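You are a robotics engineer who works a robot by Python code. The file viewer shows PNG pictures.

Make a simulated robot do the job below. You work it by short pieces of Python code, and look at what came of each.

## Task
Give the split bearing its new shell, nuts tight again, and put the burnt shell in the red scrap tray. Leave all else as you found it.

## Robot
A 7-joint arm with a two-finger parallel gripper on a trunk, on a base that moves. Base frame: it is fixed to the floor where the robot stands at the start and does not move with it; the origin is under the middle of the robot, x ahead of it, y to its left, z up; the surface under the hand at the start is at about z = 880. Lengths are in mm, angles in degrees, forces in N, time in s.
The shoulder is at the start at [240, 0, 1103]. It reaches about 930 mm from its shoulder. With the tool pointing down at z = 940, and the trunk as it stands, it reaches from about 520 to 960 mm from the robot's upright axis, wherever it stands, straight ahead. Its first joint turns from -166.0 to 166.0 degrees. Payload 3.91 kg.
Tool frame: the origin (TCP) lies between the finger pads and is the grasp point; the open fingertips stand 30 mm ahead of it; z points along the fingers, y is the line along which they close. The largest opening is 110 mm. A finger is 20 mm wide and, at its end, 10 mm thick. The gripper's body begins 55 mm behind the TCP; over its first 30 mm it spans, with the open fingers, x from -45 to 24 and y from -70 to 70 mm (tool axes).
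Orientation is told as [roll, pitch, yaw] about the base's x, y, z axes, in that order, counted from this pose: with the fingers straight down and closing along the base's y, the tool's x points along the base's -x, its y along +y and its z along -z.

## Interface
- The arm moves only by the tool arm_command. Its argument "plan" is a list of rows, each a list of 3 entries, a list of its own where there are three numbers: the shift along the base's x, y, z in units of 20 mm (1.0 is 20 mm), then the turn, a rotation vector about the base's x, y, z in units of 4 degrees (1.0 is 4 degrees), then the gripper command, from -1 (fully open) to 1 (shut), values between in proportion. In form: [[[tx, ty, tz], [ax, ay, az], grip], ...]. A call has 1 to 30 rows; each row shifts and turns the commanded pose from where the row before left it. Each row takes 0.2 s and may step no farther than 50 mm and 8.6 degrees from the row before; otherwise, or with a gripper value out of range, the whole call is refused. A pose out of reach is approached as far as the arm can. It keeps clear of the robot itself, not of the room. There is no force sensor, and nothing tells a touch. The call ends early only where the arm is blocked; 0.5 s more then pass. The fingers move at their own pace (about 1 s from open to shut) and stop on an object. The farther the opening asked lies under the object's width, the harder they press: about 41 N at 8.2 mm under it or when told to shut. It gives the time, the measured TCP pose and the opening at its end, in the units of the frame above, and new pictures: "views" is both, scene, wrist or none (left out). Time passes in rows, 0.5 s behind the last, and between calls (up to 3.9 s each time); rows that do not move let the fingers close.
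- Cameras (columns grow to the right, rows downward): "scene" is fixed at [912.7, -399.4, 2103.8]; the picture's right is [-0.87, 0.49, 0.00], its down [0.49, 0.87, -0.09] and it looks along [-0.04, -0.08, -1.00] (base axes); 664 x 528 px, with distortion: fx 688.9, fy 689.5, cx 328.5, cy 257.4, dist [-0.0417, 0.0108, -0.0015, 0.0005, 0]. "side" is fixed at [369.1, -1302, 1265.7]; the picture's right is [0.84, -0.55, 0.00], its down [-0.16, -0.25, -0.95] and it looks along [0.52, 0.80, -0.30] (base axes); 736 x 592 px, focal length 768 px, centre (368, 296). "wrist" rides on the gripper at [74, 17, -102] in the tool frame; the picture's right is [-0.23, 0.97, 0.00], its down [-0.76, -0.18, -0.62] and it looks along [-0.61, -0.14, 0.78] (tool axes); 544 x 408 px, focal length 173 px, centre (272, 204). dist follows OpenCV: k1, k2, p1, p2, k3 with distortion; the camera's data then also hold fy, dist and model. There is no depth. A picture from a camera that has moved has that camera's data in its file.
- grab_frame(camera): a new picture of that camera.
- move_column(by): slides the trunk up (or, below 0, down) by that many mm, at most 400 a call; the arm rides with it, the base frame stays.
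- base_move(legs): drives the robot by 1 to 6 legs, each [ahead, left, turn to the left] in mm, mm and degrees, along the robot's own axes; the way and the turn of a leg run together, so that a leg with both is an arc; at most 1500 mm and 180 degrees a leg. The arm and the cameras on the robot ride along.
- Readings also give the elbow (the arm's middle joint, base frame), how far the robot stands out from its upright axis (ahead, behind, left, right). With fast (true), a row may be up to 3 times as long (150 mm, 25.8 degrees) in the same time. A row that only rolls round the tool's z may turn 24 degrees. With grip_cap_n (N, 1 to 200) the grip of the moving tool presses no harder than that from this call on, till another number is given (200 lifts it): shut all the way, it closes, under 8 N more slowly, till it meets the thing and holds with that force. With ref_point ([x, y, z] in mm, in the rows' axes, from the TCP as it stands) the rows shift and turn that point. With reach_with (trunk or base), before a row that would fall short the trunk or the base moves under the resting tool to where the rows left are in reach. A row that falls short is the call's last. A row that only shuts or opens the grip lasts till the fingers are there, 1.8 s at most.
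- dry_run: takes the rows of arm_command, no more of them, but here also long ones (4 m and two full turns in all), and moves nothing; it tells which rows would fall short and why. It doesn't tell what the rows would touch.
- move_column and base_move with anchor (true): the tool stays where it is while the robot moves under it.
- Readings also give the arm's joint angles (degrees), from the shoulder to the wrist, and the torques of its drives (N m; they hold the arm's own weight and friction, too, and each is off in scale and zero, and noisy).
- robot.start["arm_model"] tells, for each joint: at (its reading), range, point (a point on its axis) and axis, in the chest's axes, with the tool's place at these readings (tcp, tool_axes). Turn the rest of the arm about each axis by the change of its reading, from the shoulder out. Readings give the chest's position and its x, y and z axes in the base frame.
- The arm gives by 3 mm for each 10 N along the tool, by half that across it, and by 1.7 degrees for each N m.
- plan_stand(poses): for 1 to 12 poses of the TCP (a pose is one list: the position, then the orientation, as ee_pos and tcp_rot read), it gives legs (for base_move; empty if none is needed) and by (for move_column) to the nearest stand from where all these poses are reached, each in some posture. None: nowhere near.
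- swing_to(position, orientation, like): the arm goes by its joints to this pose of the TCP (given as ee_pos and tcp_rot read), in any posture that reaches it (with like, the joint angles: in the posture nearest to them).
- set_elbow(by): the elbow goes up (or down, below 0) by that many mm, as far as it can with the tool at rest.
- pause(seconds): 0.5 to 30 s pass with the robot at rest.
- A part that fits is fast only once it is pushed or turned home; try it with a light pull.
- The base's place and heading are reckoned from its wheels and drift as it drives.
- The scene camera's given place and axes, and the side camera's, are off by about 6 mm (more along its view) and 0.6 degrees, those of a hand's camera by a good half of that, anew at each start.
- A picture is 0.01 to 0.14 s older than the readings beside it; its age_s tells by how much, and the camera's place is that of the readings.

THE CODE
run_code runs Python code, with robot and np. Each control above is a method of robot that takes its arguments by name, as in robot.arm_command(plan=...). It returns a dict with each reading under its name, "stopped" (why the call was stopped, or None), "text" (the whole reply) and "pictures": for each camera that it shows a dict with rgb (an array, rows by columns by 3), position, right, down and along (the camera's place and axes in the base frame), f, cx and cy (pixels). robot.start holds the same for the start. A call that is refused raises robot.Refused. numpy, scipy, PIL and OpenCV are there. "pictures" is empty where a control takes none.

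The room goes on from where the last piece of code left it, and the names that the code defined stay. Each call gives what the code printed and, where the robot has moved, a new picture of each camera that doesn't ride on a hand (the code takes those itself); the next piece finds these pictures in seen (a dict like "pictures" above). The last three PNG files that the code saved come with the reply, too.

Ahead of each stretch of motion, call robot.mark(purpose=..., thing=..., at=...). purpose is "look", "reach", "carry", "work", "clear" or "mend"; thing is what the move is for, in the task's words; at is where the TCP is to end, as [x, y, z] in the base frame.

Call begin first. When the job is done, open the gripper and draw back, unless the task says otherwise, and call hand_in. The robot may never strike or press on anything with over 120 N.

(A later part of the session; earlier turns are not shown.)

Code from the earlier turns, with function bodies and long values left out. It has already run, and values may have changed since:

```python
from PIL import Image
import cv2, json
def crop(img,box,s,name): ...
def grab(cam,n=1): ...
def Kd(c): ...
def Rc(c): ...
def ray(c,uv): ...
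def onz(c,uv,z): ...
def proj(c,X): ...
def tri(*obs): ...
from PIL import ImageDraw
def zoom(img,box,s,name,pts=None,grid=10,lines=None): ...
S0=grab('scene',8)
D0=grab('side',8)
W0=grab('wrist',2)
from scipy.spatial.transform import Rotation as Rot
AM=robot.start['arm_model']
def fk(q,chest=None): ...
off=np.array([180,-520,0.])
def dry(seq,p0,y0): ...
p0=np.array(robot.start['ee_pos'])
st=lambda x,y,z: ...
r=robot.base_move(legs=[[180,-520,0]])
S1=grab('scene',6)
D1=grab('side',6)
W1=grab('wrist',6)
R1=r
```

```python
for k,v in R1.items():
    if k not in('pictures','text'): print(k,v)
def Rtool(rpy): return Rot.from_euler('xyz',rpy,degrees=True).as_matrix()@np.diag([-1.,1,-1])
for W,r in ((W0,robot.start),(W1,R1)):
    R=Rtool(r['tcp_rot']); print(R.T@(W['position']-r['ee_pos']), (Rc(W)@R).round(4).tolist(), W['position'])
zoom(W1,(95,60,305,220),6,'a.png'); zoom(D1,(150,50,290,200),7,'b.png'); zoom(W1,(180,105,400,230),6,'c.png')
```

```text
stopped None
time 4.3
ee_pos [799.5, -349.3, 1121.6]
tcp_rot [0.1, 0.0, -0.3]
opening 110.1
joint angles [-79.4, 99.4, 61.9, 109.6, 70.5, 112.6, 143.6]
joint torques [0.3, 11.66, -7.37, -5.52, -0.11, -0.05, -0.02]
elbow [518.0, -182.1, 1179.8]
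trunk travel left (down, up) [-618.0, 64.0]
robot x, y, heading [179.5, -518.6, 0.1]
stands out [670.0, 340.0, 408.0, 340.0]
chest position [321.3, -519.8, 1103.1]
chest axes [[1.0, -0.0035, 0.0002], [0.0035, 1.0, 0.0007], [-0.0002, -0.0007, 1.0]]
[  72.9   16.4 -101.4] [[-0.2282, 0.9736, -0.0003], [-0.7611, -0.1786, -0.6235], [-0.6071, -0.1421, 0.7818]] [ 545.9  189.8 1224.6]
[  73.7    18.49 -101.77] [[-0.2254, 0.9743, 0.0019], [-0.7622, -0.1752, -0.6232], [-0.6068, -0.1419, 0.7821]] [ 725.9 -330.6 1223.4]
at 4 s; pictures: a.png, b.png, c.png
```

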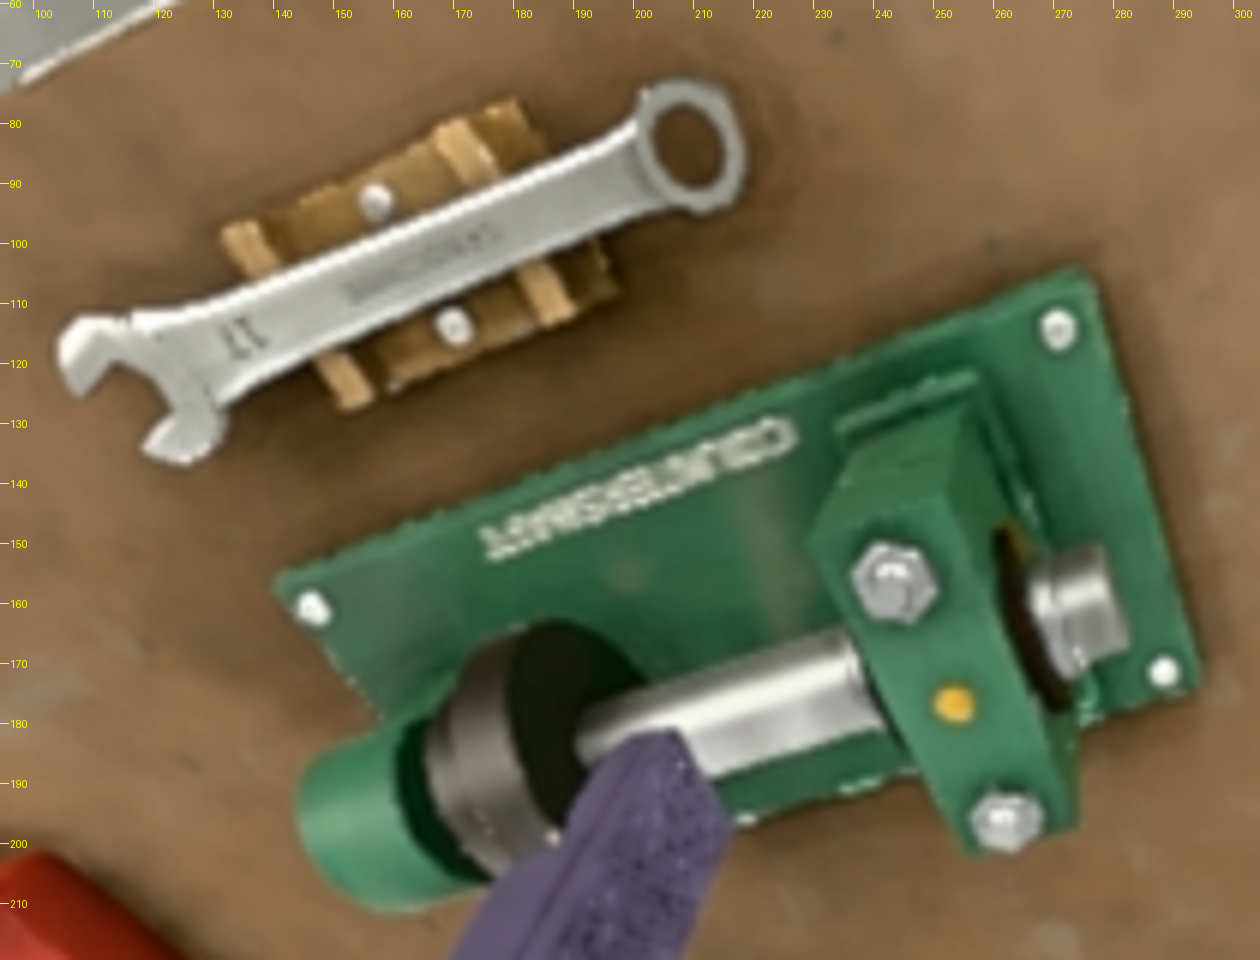

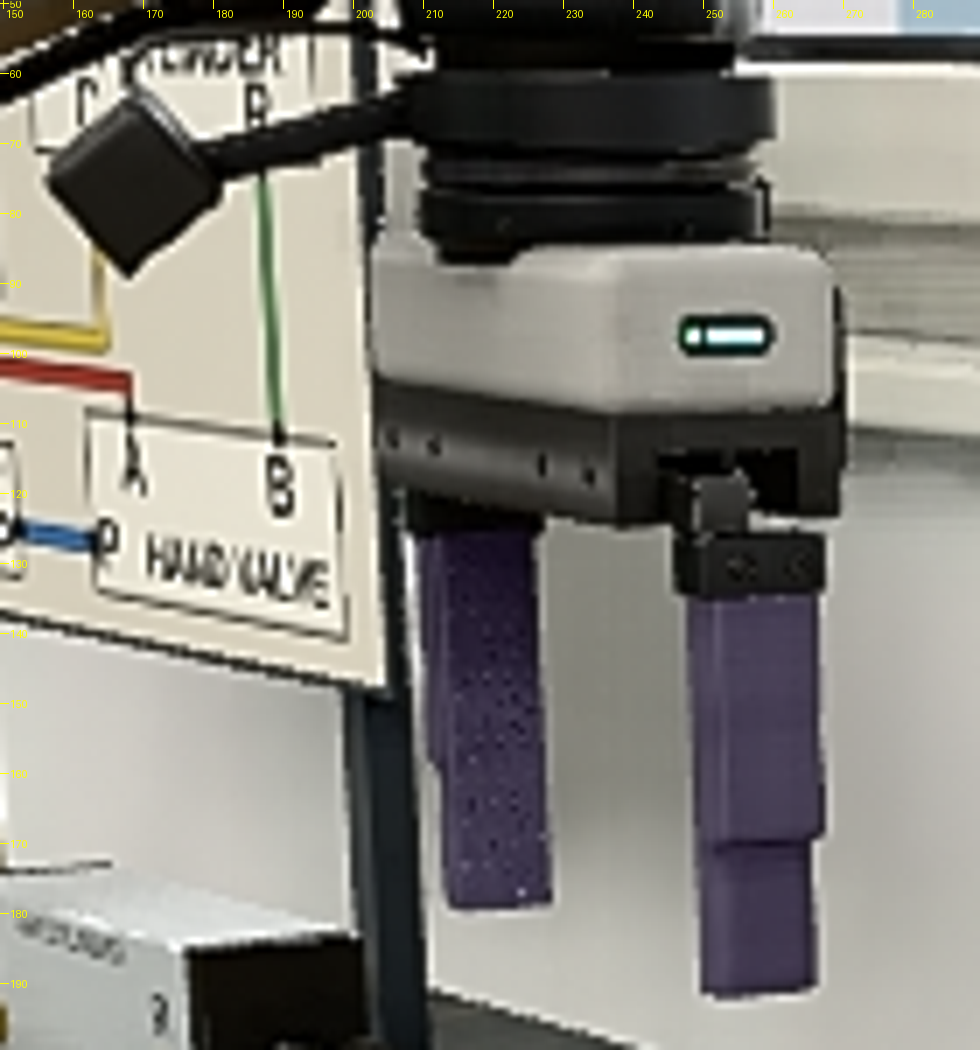

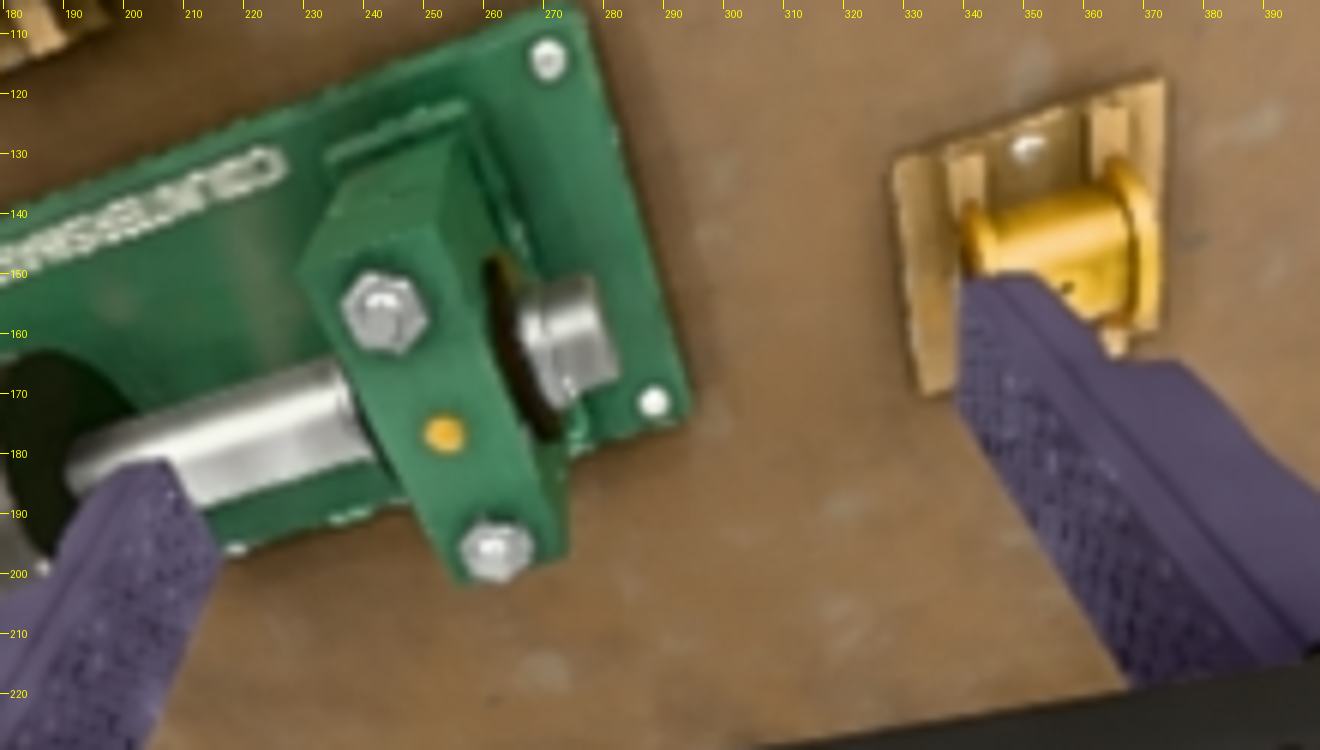

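```python
class C: pass
G=C(); G.p=np.array([799.6,-348.2,1122.2]); G.yaw=-0.1; G.g=110.
LOG=[]
def gval(w): return float(np.clip(1-w/55.,-1,1))
def send(rows,**k):
    r=None
    for i in range(0,len(rows),30):
        r=robot.arm_command(plan=rows[i:i+30],**k)
        if r['stopped']: print('STOPPED',r['stopped']); break
    G.r=r; LOG.append(dict(p=G.p.copy(),yaw=G.yaw,g=G.g,r={a:b for a,b in r.items() if a!='pictures'})); return r
def seg(p=None,yaw=None,g=None,v=40,w=8.4,n=None):
    p=G.p if p is None else np.array(p,float); yaw=G.yaw if yaw is None else yaw; g=G.g if g is None else g
    d=p-G.p; dy=yaw-G.yaw
    if n is None: n=max(1,int(np.ceil(max(np.linalg.norm(d)/v,abs(dy)/w)-1e-9)))
    rows=[[[float(x) for x in d/n/20],[0.,0.,float(dy/n/4)],gval(g)] for i in range(n)]
    G.p=p.copy();G.yaw=yaw;G.g=g; return rows
def rep(r=None):
    r=r or G.r; F=fk(r['joint angles'],np.array(r['chest position']))
    print('t',r['time'],'cmd',G.p,round(G.yaw,1),'| err',np.array(r['ee_pos'])-G.p,'rot',r['tcp_rot'][:2],round((r['tcp_rot'][2]-G.yaw+180)%360-180,1),'open',r['opening'],'\n   q',r['joint angles'],'tq',r['joint torques'],'chest',r['chest position'])
V={}
def snap(name,n=4,cams=('wrist','side','scene')):
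    V[name]=dict(p=G.p.copy(),yaw=G.yaw,g=G.g,r={a:b for a,b in G.r.items() if a!='pictures'},**{c:grab(c,n) for c in cams}); return V[name]
G.r=R1; V['v1']=dict(p=G.p.copy(),yaw=G.yaw,g=G.g,r=R1,wrist=W1,side=D1,scene=S1)
robot.mark(purpose='reach',thing='spanner',at=[740,-511,918])
send(seg([785,-400,1085],92,70)); rep(); snap('v2')
send(seg([765,-455,1055],184,50)); rep(); snap('v3')
send(seg([740,-511,985],275,42)); rep(); snap('v4')
for k,n in zip(('v2','v3','v4'),'abc'): zoom(V[k]['wrist'],(0,0,544,300),2.4,n+'.png',grid=50)
```

```text
t 7.1 cmd [ 785. -400. 1085.] 92 | err [0.4 2.2 1. ] rot [-0.2, 0.0] 0.0 open 69.8 
   q [-83.9, 111.6, 71.6, 118.9, 62.5, 94.4, 48.2] tq [1.36, 9.29, -7.46, -7.59, -0.13, 0.0, -0.04] chest [320.9, -518.0, 1101.5]
t 9.7 cmd [ 765. -455. 1055.] 184 | err [0.3 0.2 1.1] rot [0.0, -0.1] -0.2 open 50.1 
   q [-79.8, 110.6, 72.2, 126.6, 63.0, 91.3, -54.2] tq [-0.04, 9.04, -6.91, -8.08, -0.24, -0.2, 0.0] chest [320.7, -518.1, 1100.3]
t 12.3 cmd [ 740. -511.  985.] 275 | err [ 1.  -1.2 -1.1] rot [-0.1, 0.1] -0.2 open 42.1 
   q [-73.3, 109.5, 81.0, 136.5, 70.0, 82.1, -158.2] tq [-0.57, 8.01, -7.21, -6.43, -0.18, -0.05, -0.02] chest [320.1, -518.3, 1102.7]
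at 12 s; pictures: scene, side, a.png, b.png, c.png
```

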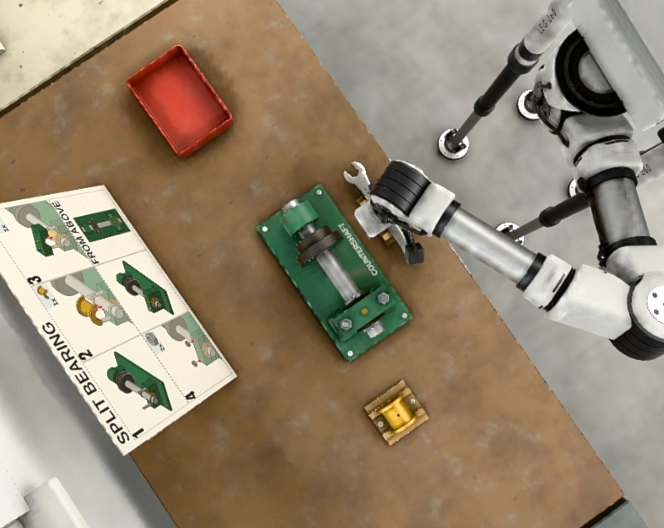

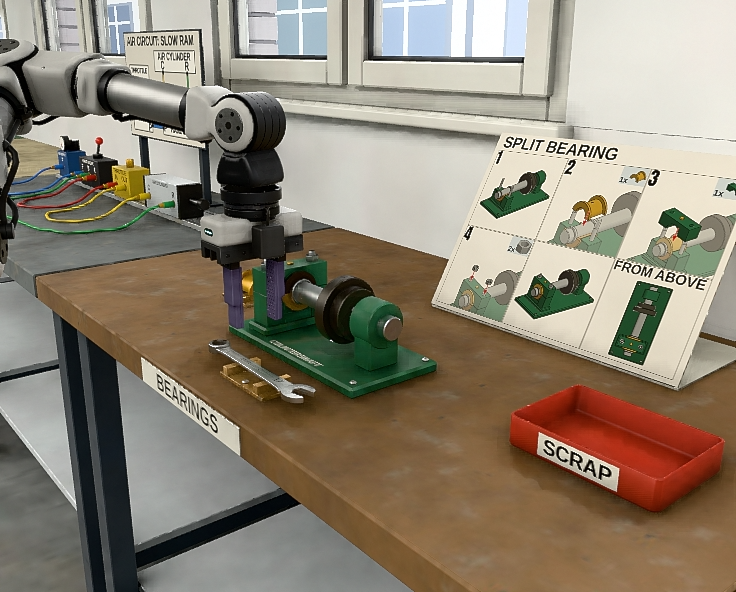

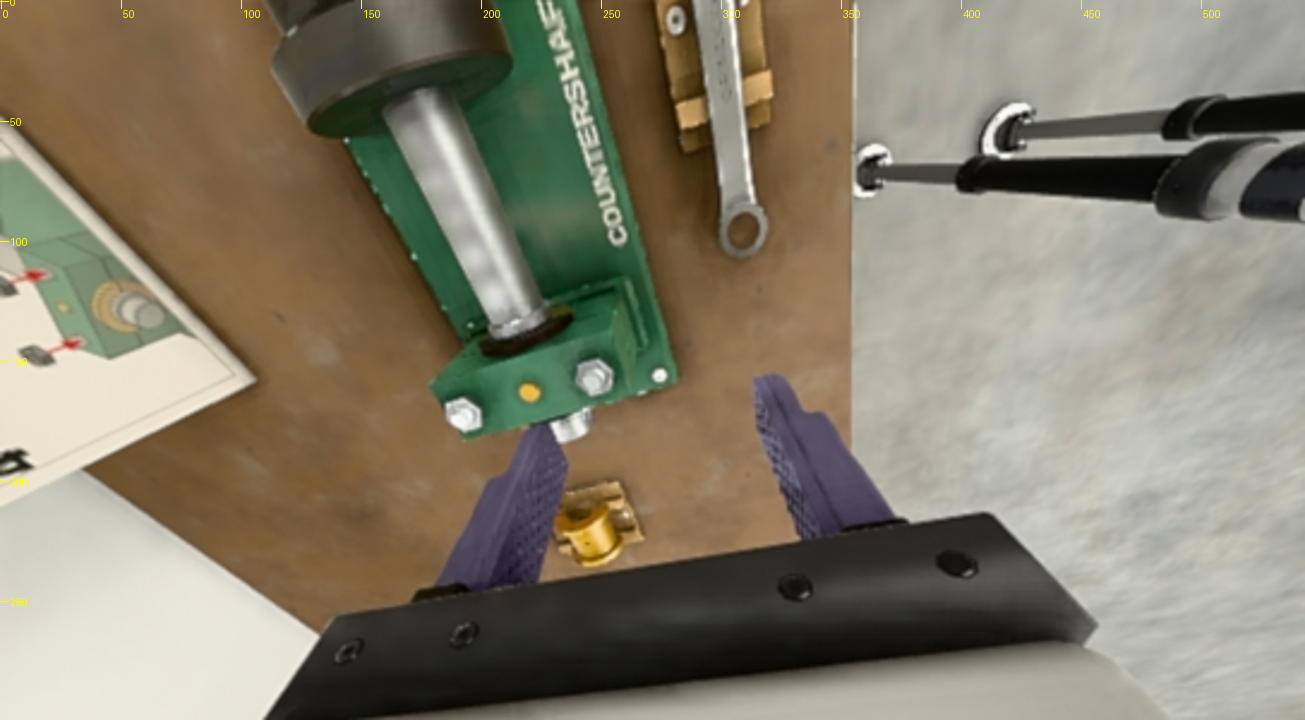

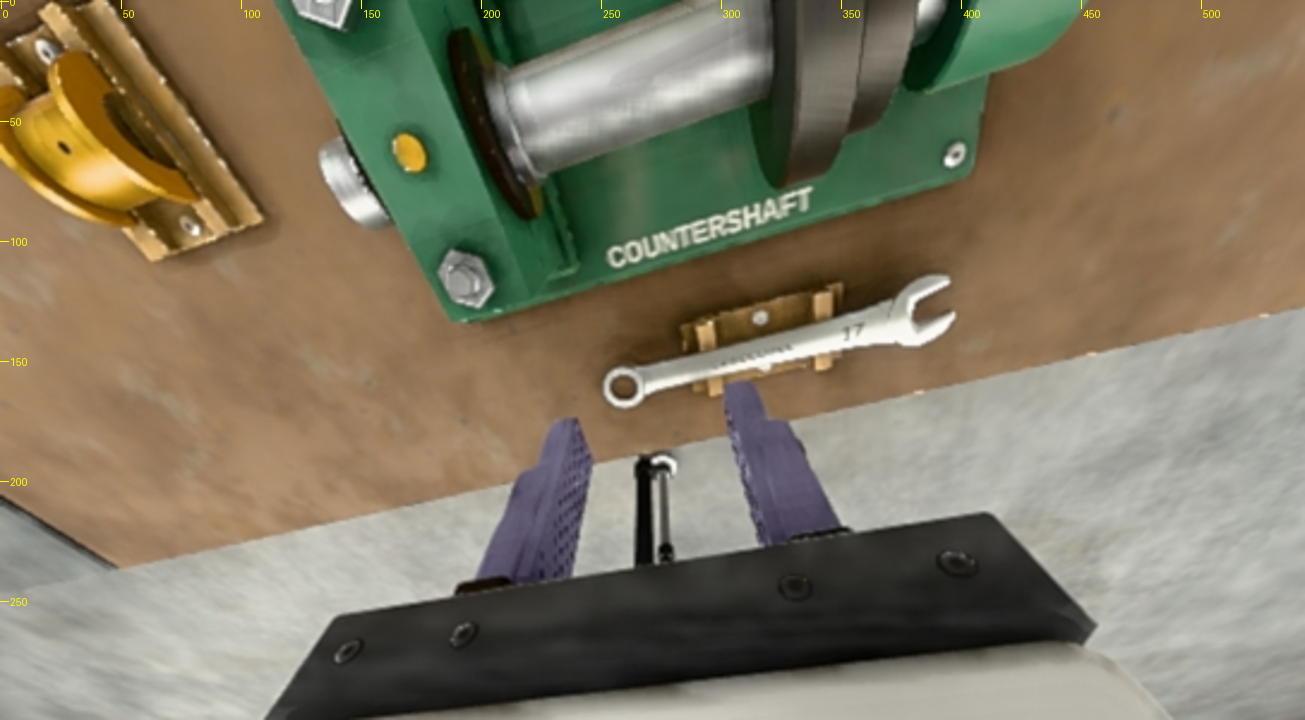

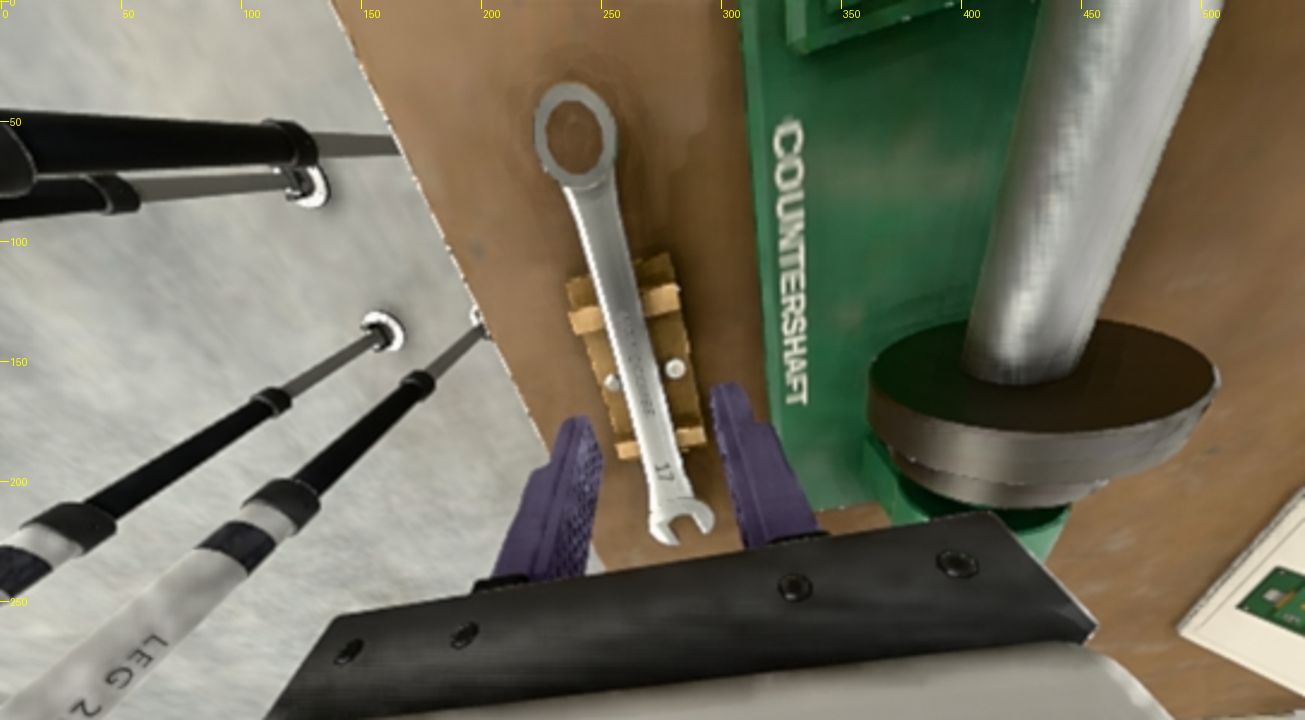

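```python
OBS={
'v1':{'ring':(209.2,83.5),'rs_near':(157,93),'rs_far':(170,113.7),'p1':(270.6,114.3),'p2':(288.3,171.4),'p4':(146.5,160.8),'oil':(253.5,176.7),'studA':(242.5,158),'studB':(262,197),'hole':(357,152.5),'ss_near':(350.5,129)},
'v2':{'ring':(309.3,94.5),'rs_far':(281,8),'p1':(274.3,156),'oil':(220,163),'studA':(247,157.5),'studB':(191.5,173.5)},
'v3':{'ring':(259.5,160.7),'rs_far':(316.2,132),'p4':(397.5,64),'oil':(170,63),'studA':(191.5,116.5),'hole':(26.5,61),'ss_near':(78.5,94),'ss_far':(18.5,21)},
'v4':{'ring':(239,55),'rs_far':(281,153)},
'scene':{'ring':(413.6,256.8),'rs_far':(375,220),'rs_near':(390,209.7),'p1':(404,315),'p2':(349.7,353),'p3':(264.6,228.7),'p4':(318.8,191.8),'oil':(364,310.7),'studA':(383.3,297.7),'studB':(345.2,324),'hole':(397.9,414.7),'ss_near':(412.2,400.8),'ss_far':(380.2,423.6)},
'side':{'ring':(218.4,342.3),'rs_near':(244.8,380.8),'p1':(238.6,322),'p4':(352.5,382),'p3':(425,358.7),'oil':(289.5,262.0),'studA':(266.7,258.2),'studB':(311.2,250.2)}}
def img_of(k): return S0 if k=='scene' else D0 if k=='side' else V[k]['wrist']
def montage(items,name,h=10,s=9,cols=7):
    n=len(items);rows=-(-n//cols);T=(2*h+1)*s
    M=Image.new('RGB',(cols*T,rows*T));d=ImageDraw.Draw(M)
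    for i,(im,uv,lab) in enumerate(items):
        A=np.array([[1/s,0,uv[0]-(T-1)/2/s],[0,1/s,uv[1]-(T-1)/2/s]])
        t=cv2.warpAffine(im,A,(T,T),flags=cv2.INTER_CUBIC|cv2.WARP_INVERSE_MAP)
        x,y=(i%cols)*T,(i//cols)*T;M.paste(Image.fromarray(t),(x,y));c=(T-1)/2
        d.line([(x+c-5,y+c),(x+c+5,y+c)],fill=(255,0,0));d.line([(x+c,y+c-5),(x+c,y+c+5)],fill=(255,0,0));d.text((x+2,y+2),lab,fill=(255,255,0))
    M.save(name)
it=[(img_of(k)['rgb'],uv,k+' '+n) for k in OBS for n,uv in OBS[k].items()]
montage(it,'a.png')
zoom(V['v4']['wrist'],(205,25,275,95),14,'b.png')
zoom(V['v4']['wrist'],(200,140,340,250),9,'c.png')
```

```text
at 12 s; pictures: a.png, b.png, c.png
```

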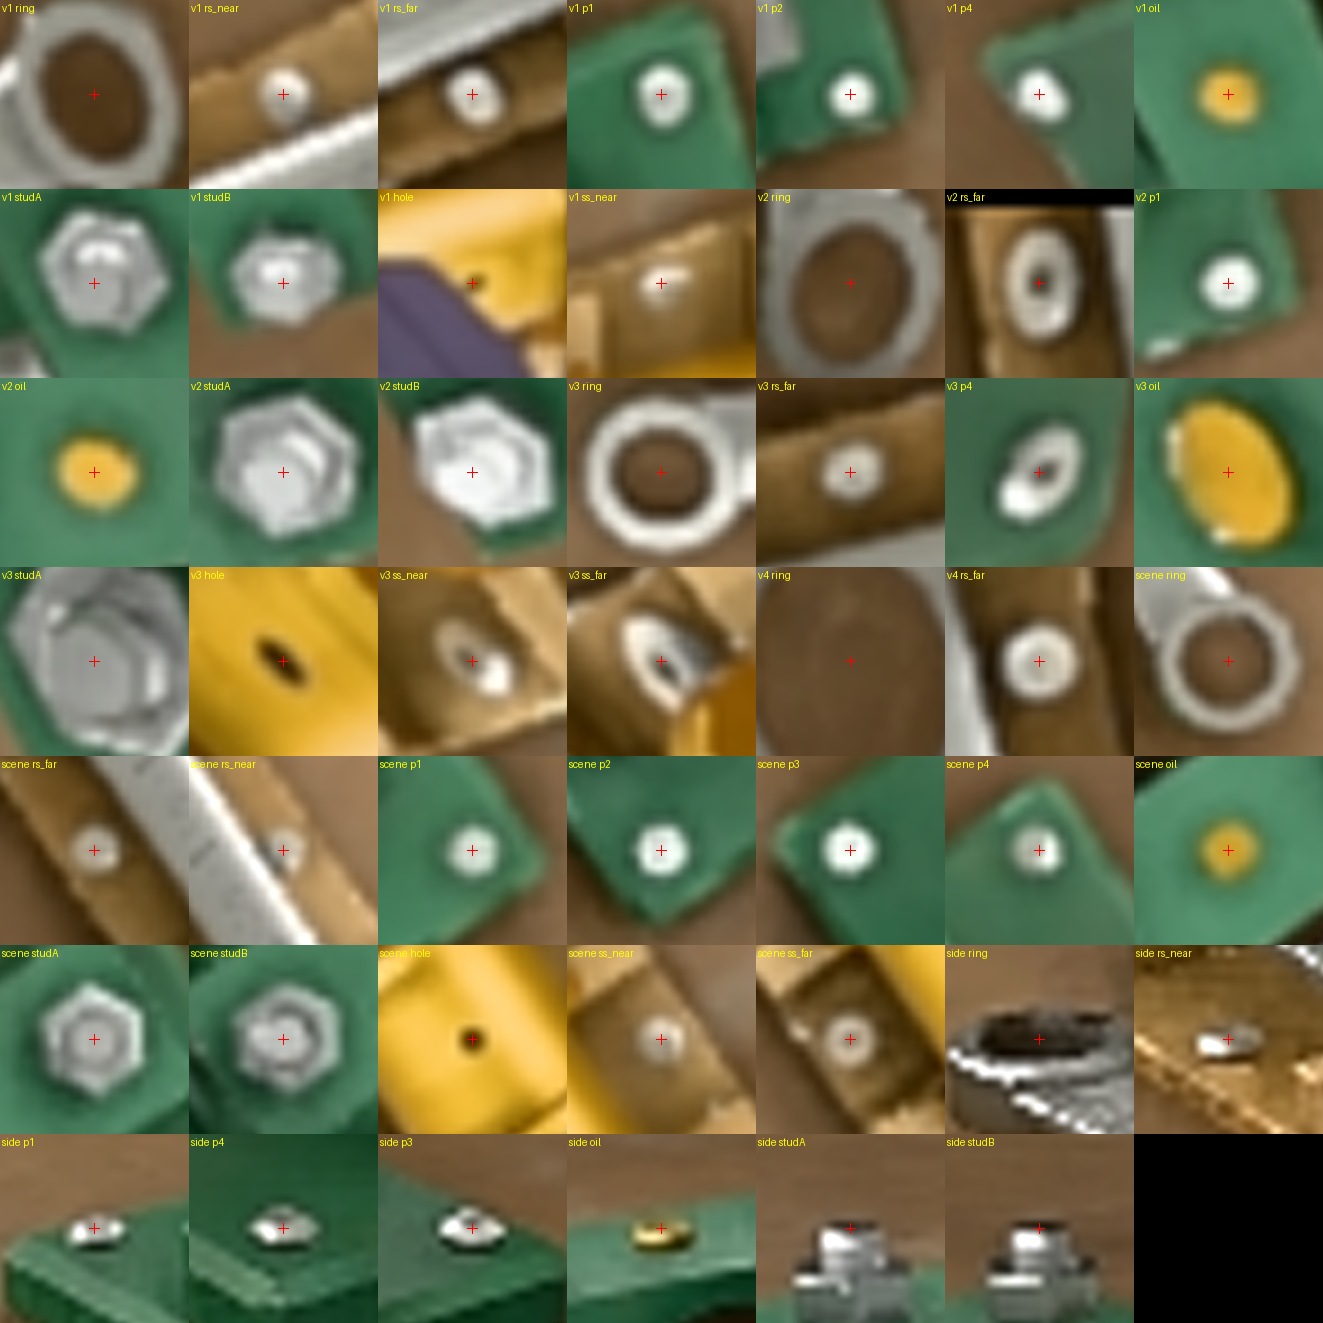

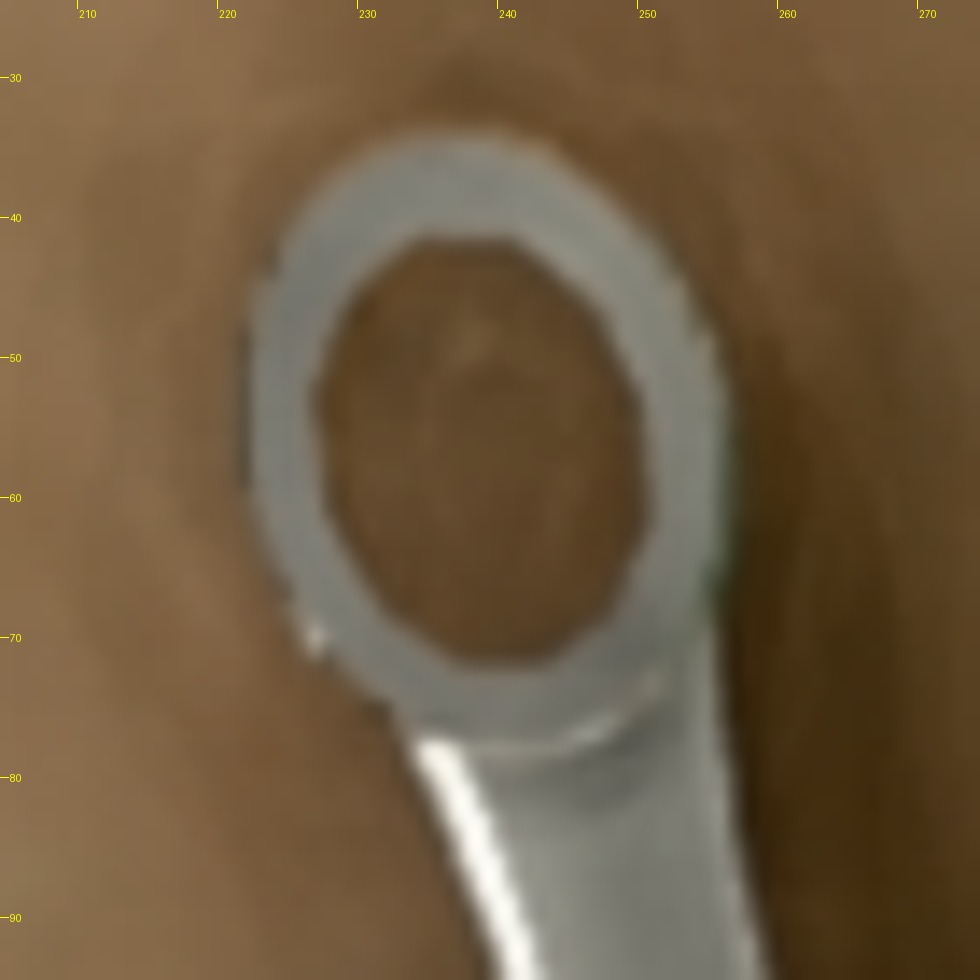

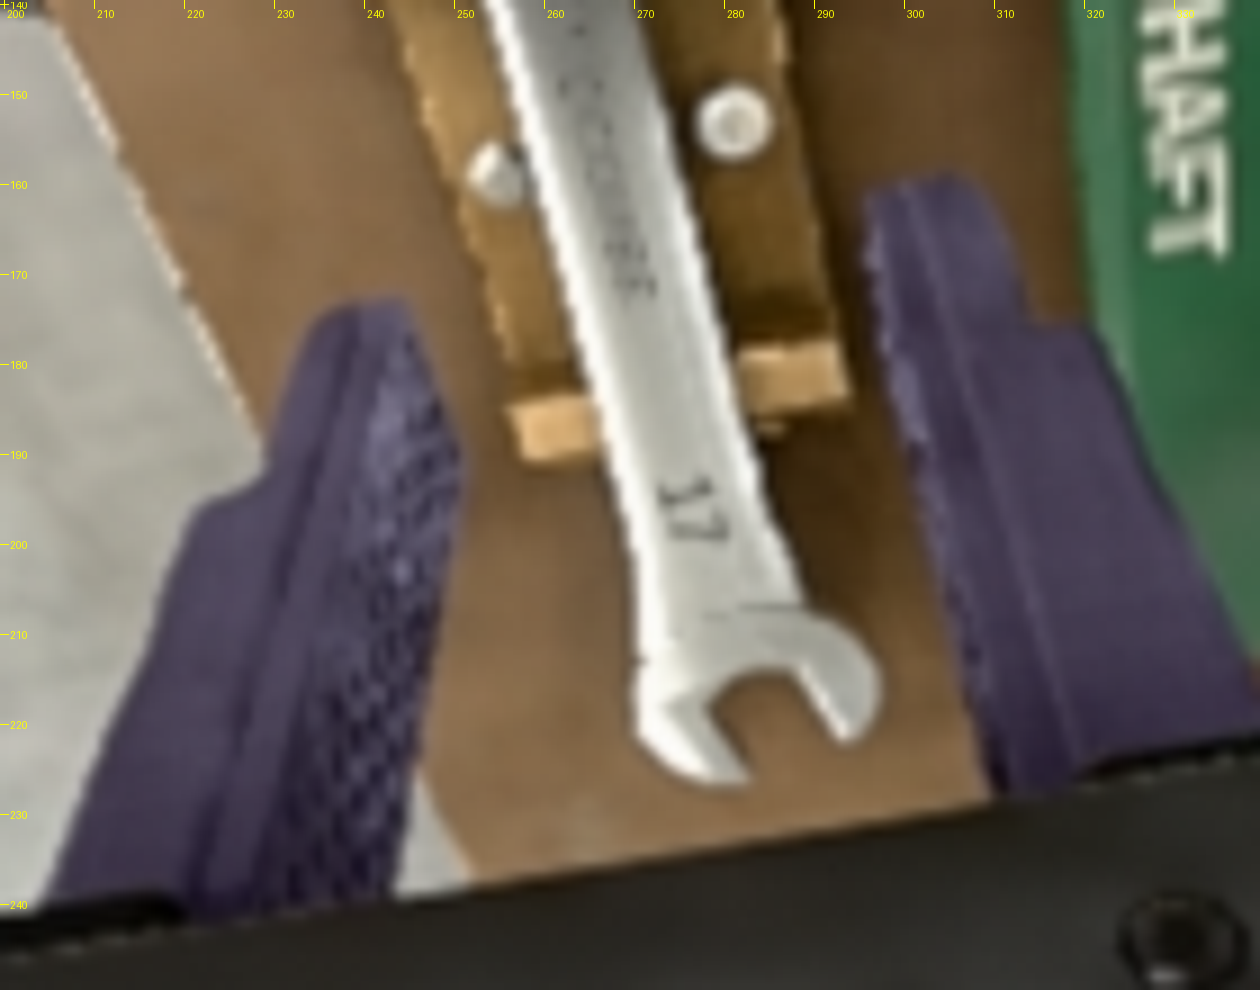

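```python
from scipy.optimize import least_squares
OBS['v1'].update(ring=(209.6,84.0),studA=(242.7,158.3),studB=(262.4,197.6),hole=(357.2,152.6),p1=(270.8,114.4),p2=(288.4,171.5),p4=(146.8,161.0))
OBS['v2'].update(ring=(309.6,95.4),rs_far=(281.2,8),studA=(246.4,158.8),studB=(190.7,174.8),oil=(220.2,163.2),p1=(274.5,156.0))
OBS['v3'].update(ring=(259.6,160.9),studA=(190.6,117.0),hole=(26.3,61.0),oil=(170.2,63.3),ss_far=(19,21.3),p4=(397.8,63.9),rs_far=(316.4,131.9))
OBS['v4'].update(ring=(238.8,57.8),rs_near=(255.3,158.8))
OBS['side'].update(oil=(289.6,262.2),studA=(266.9,258.0),studB=(311.3,250.0))
FING=[((10,-55.05,30),(207.3,180.8)),((-10,-55.05,30),(216.2,197)),((10,55.05,30),(339.3,151.7)),((-10,55.05,30),(339.2,172.5)),
      ((10,-21.05,30),(244.7,172.7)),((-10,-21.05,30),(251,190.5)),((10,21.05,30),(295.3,161))]
SIDEF=[('v1',(10,55.05,30),(213.5,179.3)),('v1',(-10,55.05,30),(228.3,178.5)),('v1',(-10,-65.05,30),(266.5,190.7)),('v1',(10,-55.05,30),(249.8,191.0))]
WC0=dict(position=np.array([73.5,17.2,-101.8]),right=np.array([-0.2282,0.9736,0]),down=np.array([-0.7611,-0.1786,-0.6235]),along=np.array([-0.6071,-0.1421,0.7818]),f=172.8,cx=271.5,cy=203.5)
def adj(c,d):
    R=Rc(c)@Rot.from_rotvec(np.radians(d[3:6])).as_matrix().T; e={k:v for k,v in c.items() if k!='rgb'}
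    e.update(position=np.array(c['position'])+d[:3],right=R[0],down=R[1],along=R[2]); return e
def toolT(p,yaw,d=np.zeros(6)):
    return np.array(p)+d[:3],Rot.from_rotvec(np.radians(d[3:6])).as_matrix()@Rtool([0,0,yaw])
def wcam(T,wc=None):
    wc=wc or WC; p,R=T; e=dict(wc); e.update(position=p+R@wc['position'],right=R@wc['right'],down=R@wc['down'],along=R@wc['along']); return e
def BA():
    global WC,SC,DC,PT,DV
    names=sorted({n for k in OBS for n in OBS[k]}); views=[k for k in OBS if k in V]
    X0=[]
    for n in names:
        ob=[((S0 if k=='scene' else D0 if k=='side' else wcam(toolT(V[k]['p'],V[k]['yaw']),WC0)),OBS[k][n]) for k in OBS if n in OBS[k]]
        X0.append(tri(*ob)[0])
    nv=len(views)
    def unpack(x):
        return adj(WC0,x[:6]),adj(S0,x[6:12]),adj(D0,x[12:18]),dict(zip(views,x[18:18+6*nv].reshape(-1,6))),dict(zip(names,x[18+6*nv:].reshape(-1,3)))
    def res(x,lab=False):
        wc,sc,dc,dv,pt=unpack(x);r=[];L=[]
        for k in OBS:
            c=sc if k=='scene' else dc if k=='side' else wcam(toolT(V[k]['p'],V[k]['yaw'],dv[k]),wc)
            ns=list(OBS[k]); e=np.atleast_2d(proj(c,[pt[n] for n in ns]))-np.array([OBS[k][n] for n in ns]); r+=list((e/.3).ravel()); L+=[(k,n,ee) for n,ee in zip(ns,e)]
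        for X,uv in FING: e=proj(wc,X)-uv; r+=list(e/.6); L.append(('fing',X,e))
        for k,X,uv in SIDEF:
            p,R=toolT(V[k]['p'],V[k]['yaw'],dv[k]); e=proj(dc,p+R@X)-uv; r+=list(e/.5); L.append(('sf',X,e))
        r+=list(x[:6]/[3,3,3,.4,.4,.4])+list(x[6:12]/[10,10,10,.7,.7,.7])+list(x[12:18]/[10,10,10,.7,.7,.7])
        for k in views: r+=list(dv[k]/[.6,.6,.6,.15,.15,.15])
        r+=[(pt['studA'][2]-pt['studB'][2])/.2]+[(pt['p1'][2]-pt[q][2])/.3 for q in('p2','p3','p4')]
        return L if lab else np.array(r)
    s=least_squares(res,np.r_[np.zeros(18+6*nv),np.ravel(X0)],loss='soft_l1')
    WC,SC,DC,DV,PT=unpack(s.x); print('cost',s.cost,'\nwrist',s.x[:6],'\nscene',s.x[6:12],'\nside',s.x[12:18])
    for k in DV: print(k,DV[k])
    for n in PT: print(n,PT[n])
    for l in res(s.x,True):
        if np.abs(l[2]).max()>.5: print('  res',l)
BA()
```

```text
cost 33.266180759673446 
wrist [-0.92 -0.01  2.7   0.14 -0.24  0.36] 
scene [-1.26 -6.36 -2.82 -0.2   0.19 -0.11] 
side [-1.56 -3.09 -2.52 -0.35 -0.29 -0.65]
v1 [-0.25 -0.68 -0.51  0.03  0.04  0.02]
v2 [-0.16  1.   -0.14 -0.01 -0.06  0.16]
v3 [ 0.   -0.09  0.33  0.    0.06 -0.11]
v4 [ 0.52  0.05  0.29 -0.02 -0.02 -0.07]
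hole [ 885.35 -208.77  914.97]
oil [ 852.21 -391.07  984.78]
p1 [ 790.67 -348.82  895.69]
p2 [ 905.38 -338.48  895.69]
p3 [ 929.44 -601.28  895.68]
p4 [ 814.23 -611.9   895.68]
ring [ 726.16 -429.13  904.17]
rs_far [ 750.1  -519.76  887.33]
rs_near [ 718.16 -522.77  886.95]
ss_far [ 919.34 -205.96  887.73]
ss_near [ 851.08 -212.54  888.13]
studA [ 815.96 -394.38  995.93]
studB [ 889.41 -387.44  995.91]
  res ('v1', 'ring', array([-0.77, -0.44]))
  res ('v1', 'studB', array([-0.51,  1.28]))
  res ('fing', (10, -55.05, 30), array([ 0.12, -0.94]))
  res ('fing', (-10, -55.05, 30), array([1.06, 0.84]))
  res ('fing', (10, 55.05, 30), array([-0.76, -0.7 ]))
  res ('fing', (-10, 55.05, 30), array([-0.71,  0.92]))
  res ('fing', (10, -21.05, 30), array([ 0.05, -1.06]))
  res ('fing', (-10, -21.05, 30), array([1.01, 0.34]))
  res ('fing', (10, 21.05, 30), array([-0.55, -0.36]))
  res ('sf', (10, 55.05, 30), array([ 1.5 , -0.11]))
  res ('sf', (10, -55.05, 30), array([-0.74, -0.18]))
at 12 s; pictures: none, as the robot has not moved
```

```python
def cam_of(k,which='wrist'):
    if k=='scene': return dict(SC,rgb=S0['rgb'])
    if k=='side': return dict(DC,rgb=D0['rgb'])
    v=V[k]
    if which=='side': return dict(DC,rgb=v['side']['rgb'])
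    if which=='scene': return dict(SC,rgb=v['scene']['rgb'])
    return dict(wcam(toolT(v['p'],v['yaw'],DV.get(k,np.zeros(6)))),rgb=v['wrist']['rgb'])
def plane(c,o,ex,ey,hw,hh,s):
    xs=np.arange(-hw*s,hw*s+1)/s; ys=-np.arange(-hh*s,hh*s+1)/s
    X=np.array(o,float)+xs[None,:,None]*np.array(ex,float)+ys[:,None,None]*np.array(ey,float)
    K,d=Kd(c);Y=(X-c['position'])@Rc(c).T; x=Y[...,0]/Y[...,2];y=Y[...,1]/Y[...,2];r2=x*x+y*y;k=1+d[0]*r2+d[1]*r2*r2
    xd=x*k+2*d[2]*x*y+d[3]*(r2+2*x*x); yd=y*k+d[2]*(r2+2*y*y)+2*d[3]*x*y
    return cv2.remap(c['rgb'],(K[0,0]*xd+K[0,2]).astype(np.float32),(K[1,1]*yd+K[1,2]).astype(np.float32),cv2.INTER_CUBIC)
def ortho(c,o,hw,hh,s,ang=0,step=10,lab='',ex=None,ey=None,polys=(),gain=1):
    a=np.radians(ang); ex=[np.cos(a),np.sin(a),0] if ex is None else ex; ey=[-np.sin(a),np.cos(a),0] if ey is None else ey
    im=Image.fromarray(np.clip(plane(c,o,ex,ey,hw,hh,s)*float(gain),0,255).astype(np.uint8));d=ImageDraw.Draw(im)
    if step:
      for x in range(-(hw//step)*step,hw+1,step):
        for y in range(-(hh//step)*step,hh+1,step):
            u,v=(x+hw)*s,(hh-y)*s; k=5 if x==0 and y==0 else 1
            d.line([(u-k,v),(u+k,v)],fill=(255,0,0));d.line([(u,v-k),(u,v+k)],fill=(255,0,0))
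    for P_ in polys: d.line([((x+hw)*s,(hh-y)*s) for x,y in P_],fill=(0,255,255))
    d.text((3,3),lab,fill=(255,255,0)); return im
def stack(ims,name,cols=1):
    w=max(i.width for i in ims);h=max(i.height for i in ims);M=Image.new('RGB',(w*cols,h*-(-len(ims)//cols)))
    for i,m in enumerate(ims): M.paste(m,((i%cols)*w,(i//cols)*h))
    M.save(name)
def ngon(n,r,a,c=(0,0)): return [(c[0]+r*np.cos(np.radians(a+360*i/n)),c[1]+r*np.sin(np.radians(a+360*i/n))) for i in range(n+1)]
stack([ortho(cam_of(k),[734.3,-521.2,902],115,24,5,ang=95.3,lab=k) for k in('v1','v3','v4','scene')],'a.png')
stack([ortho(cam_of(k),list(PT[n][:2])+[990.5],15,15,10,lab=k+n,step=5) for n in('studA','studB') for k in('v1','v2','v3','scene')],'b.png',4)
U=np.r_[(PT['studB']-PT['studA'])[:2],0];U/=np.linalg.norm(U);Vv=np.array([-U[1],U[0],0]);print(np.degrees(np.arctan2(U[1],U[0])))
CEN=(PT['studA']+PT['studB'])/2
stack([ortho(cam_of('side'),np.r_[CEN[:2],960]-Vv*k,60,45,8,ex=U,ey=[0,0,1],lab='side %g'%k) for k in (0,17)],'c.png')
```

```text
5.397613314766647
at 12 s; pictures: a.png, b.png, c.png
```

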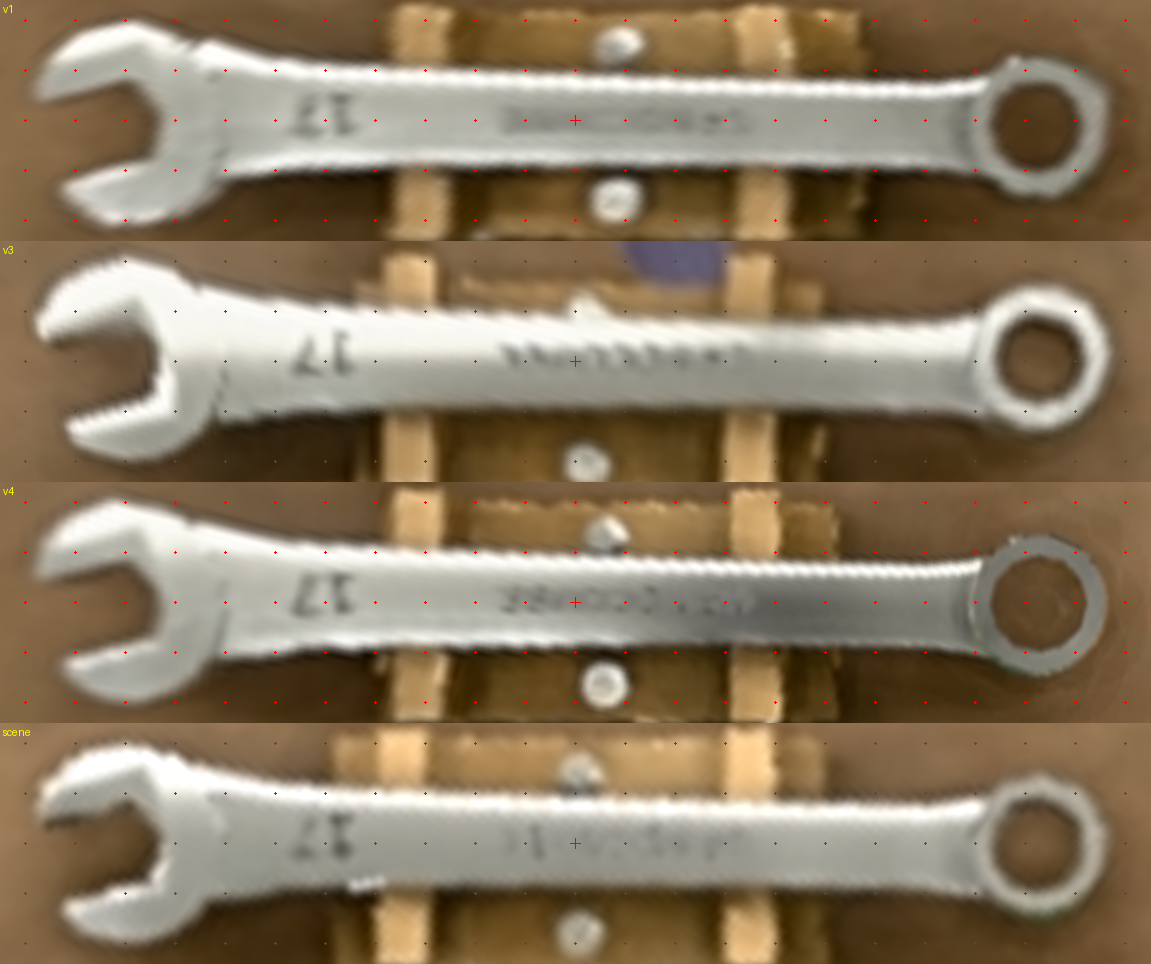

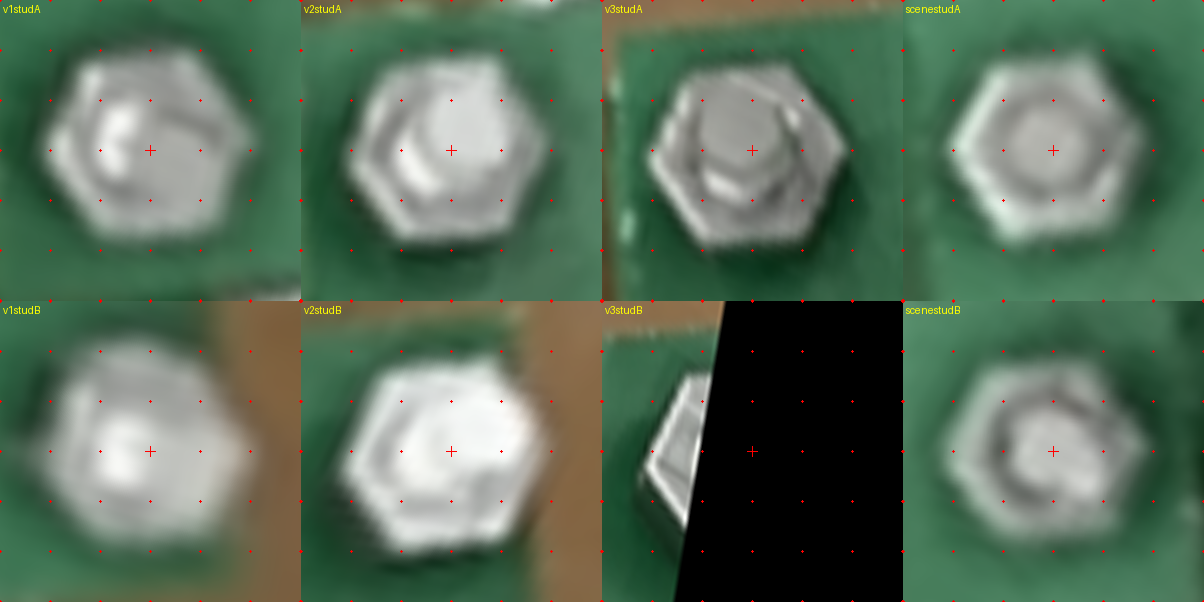

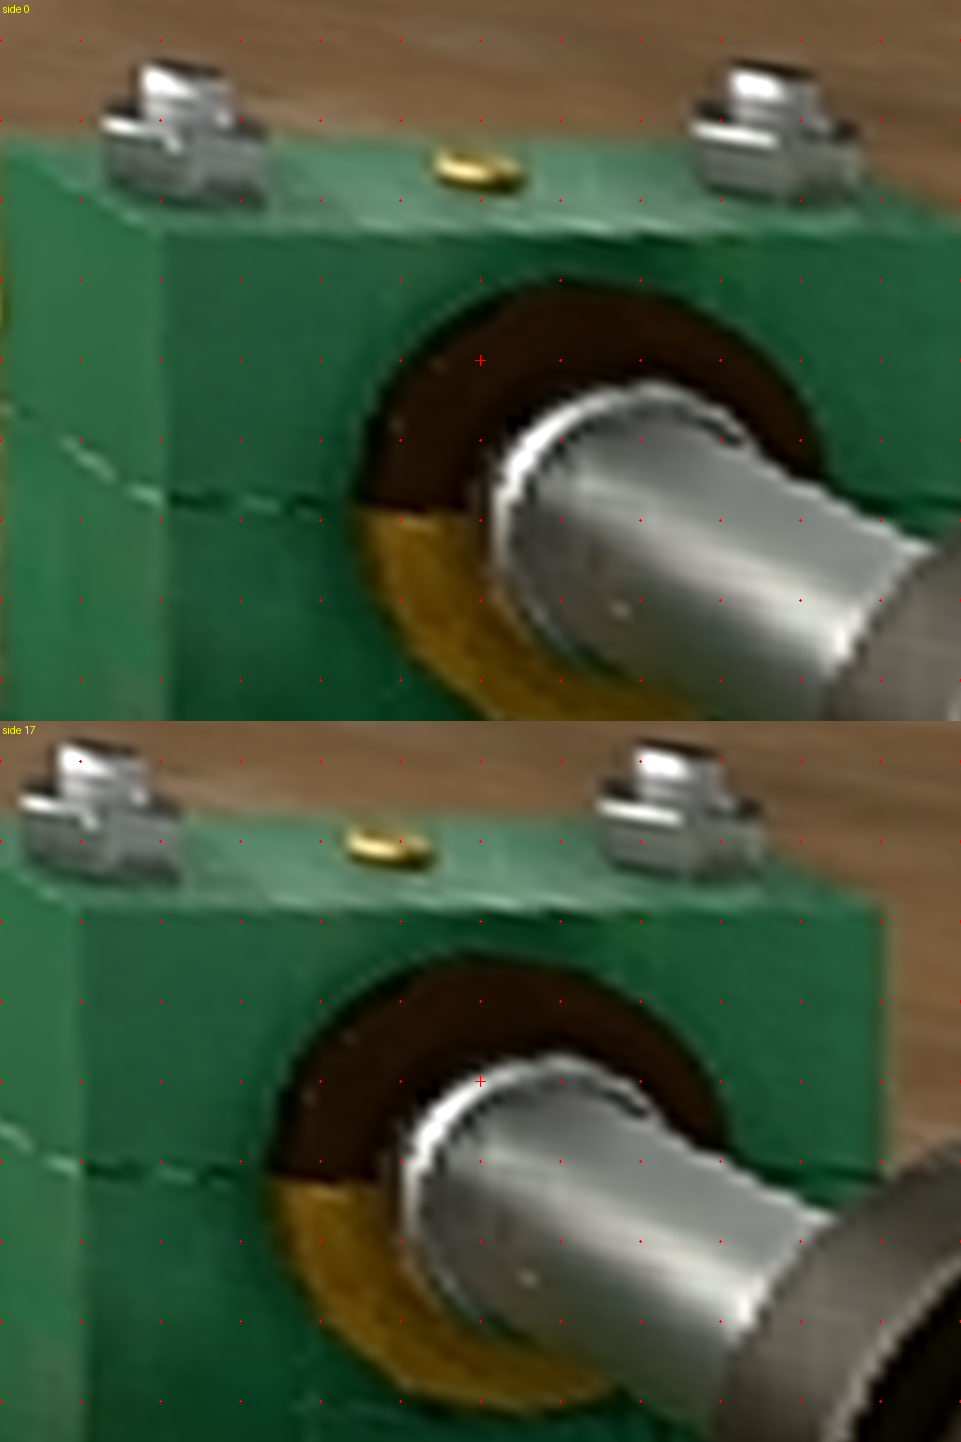

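```python
sa=np.radians(95.2); SU=np.array([np.cos(sa),np.sin(sa),0]); SN=np.array([-SU[1],SU[0],0])
stack([ortho(cam_of('side'),np.array([734.3,-521.2,900])+SN*k,115,24,5,ex=-SU,ey=[0,0,1],lab='side %g'%k) for k in (0,9,23)],'a.png')
stack([ortho(cam_of('v4'),PT['ring'],18,18,25,ang=95.2,step=5)],'b.png')
for L in (78,82,86): print(L,proj(WC,[[L+14,0,15.5],[L,0,15.5],[L+10,10,15.5],[L+10,-10,15.5]]))
```

```text
78 [[225.89  23.16]
 [236.69  61.25]
 [249.19  27.89]
 [209.92  41.57]]
82 [[222.36  10.74]
 [233.82  51.14]
 [246.43  15.76]
 [206.09  30.29]]
86 [[218.61  -2.49]
 [230.79  40.44]
 [243.5    2.86]
 [202.02  18.32]]
at 12 s; pictures: a.png, b.png
```

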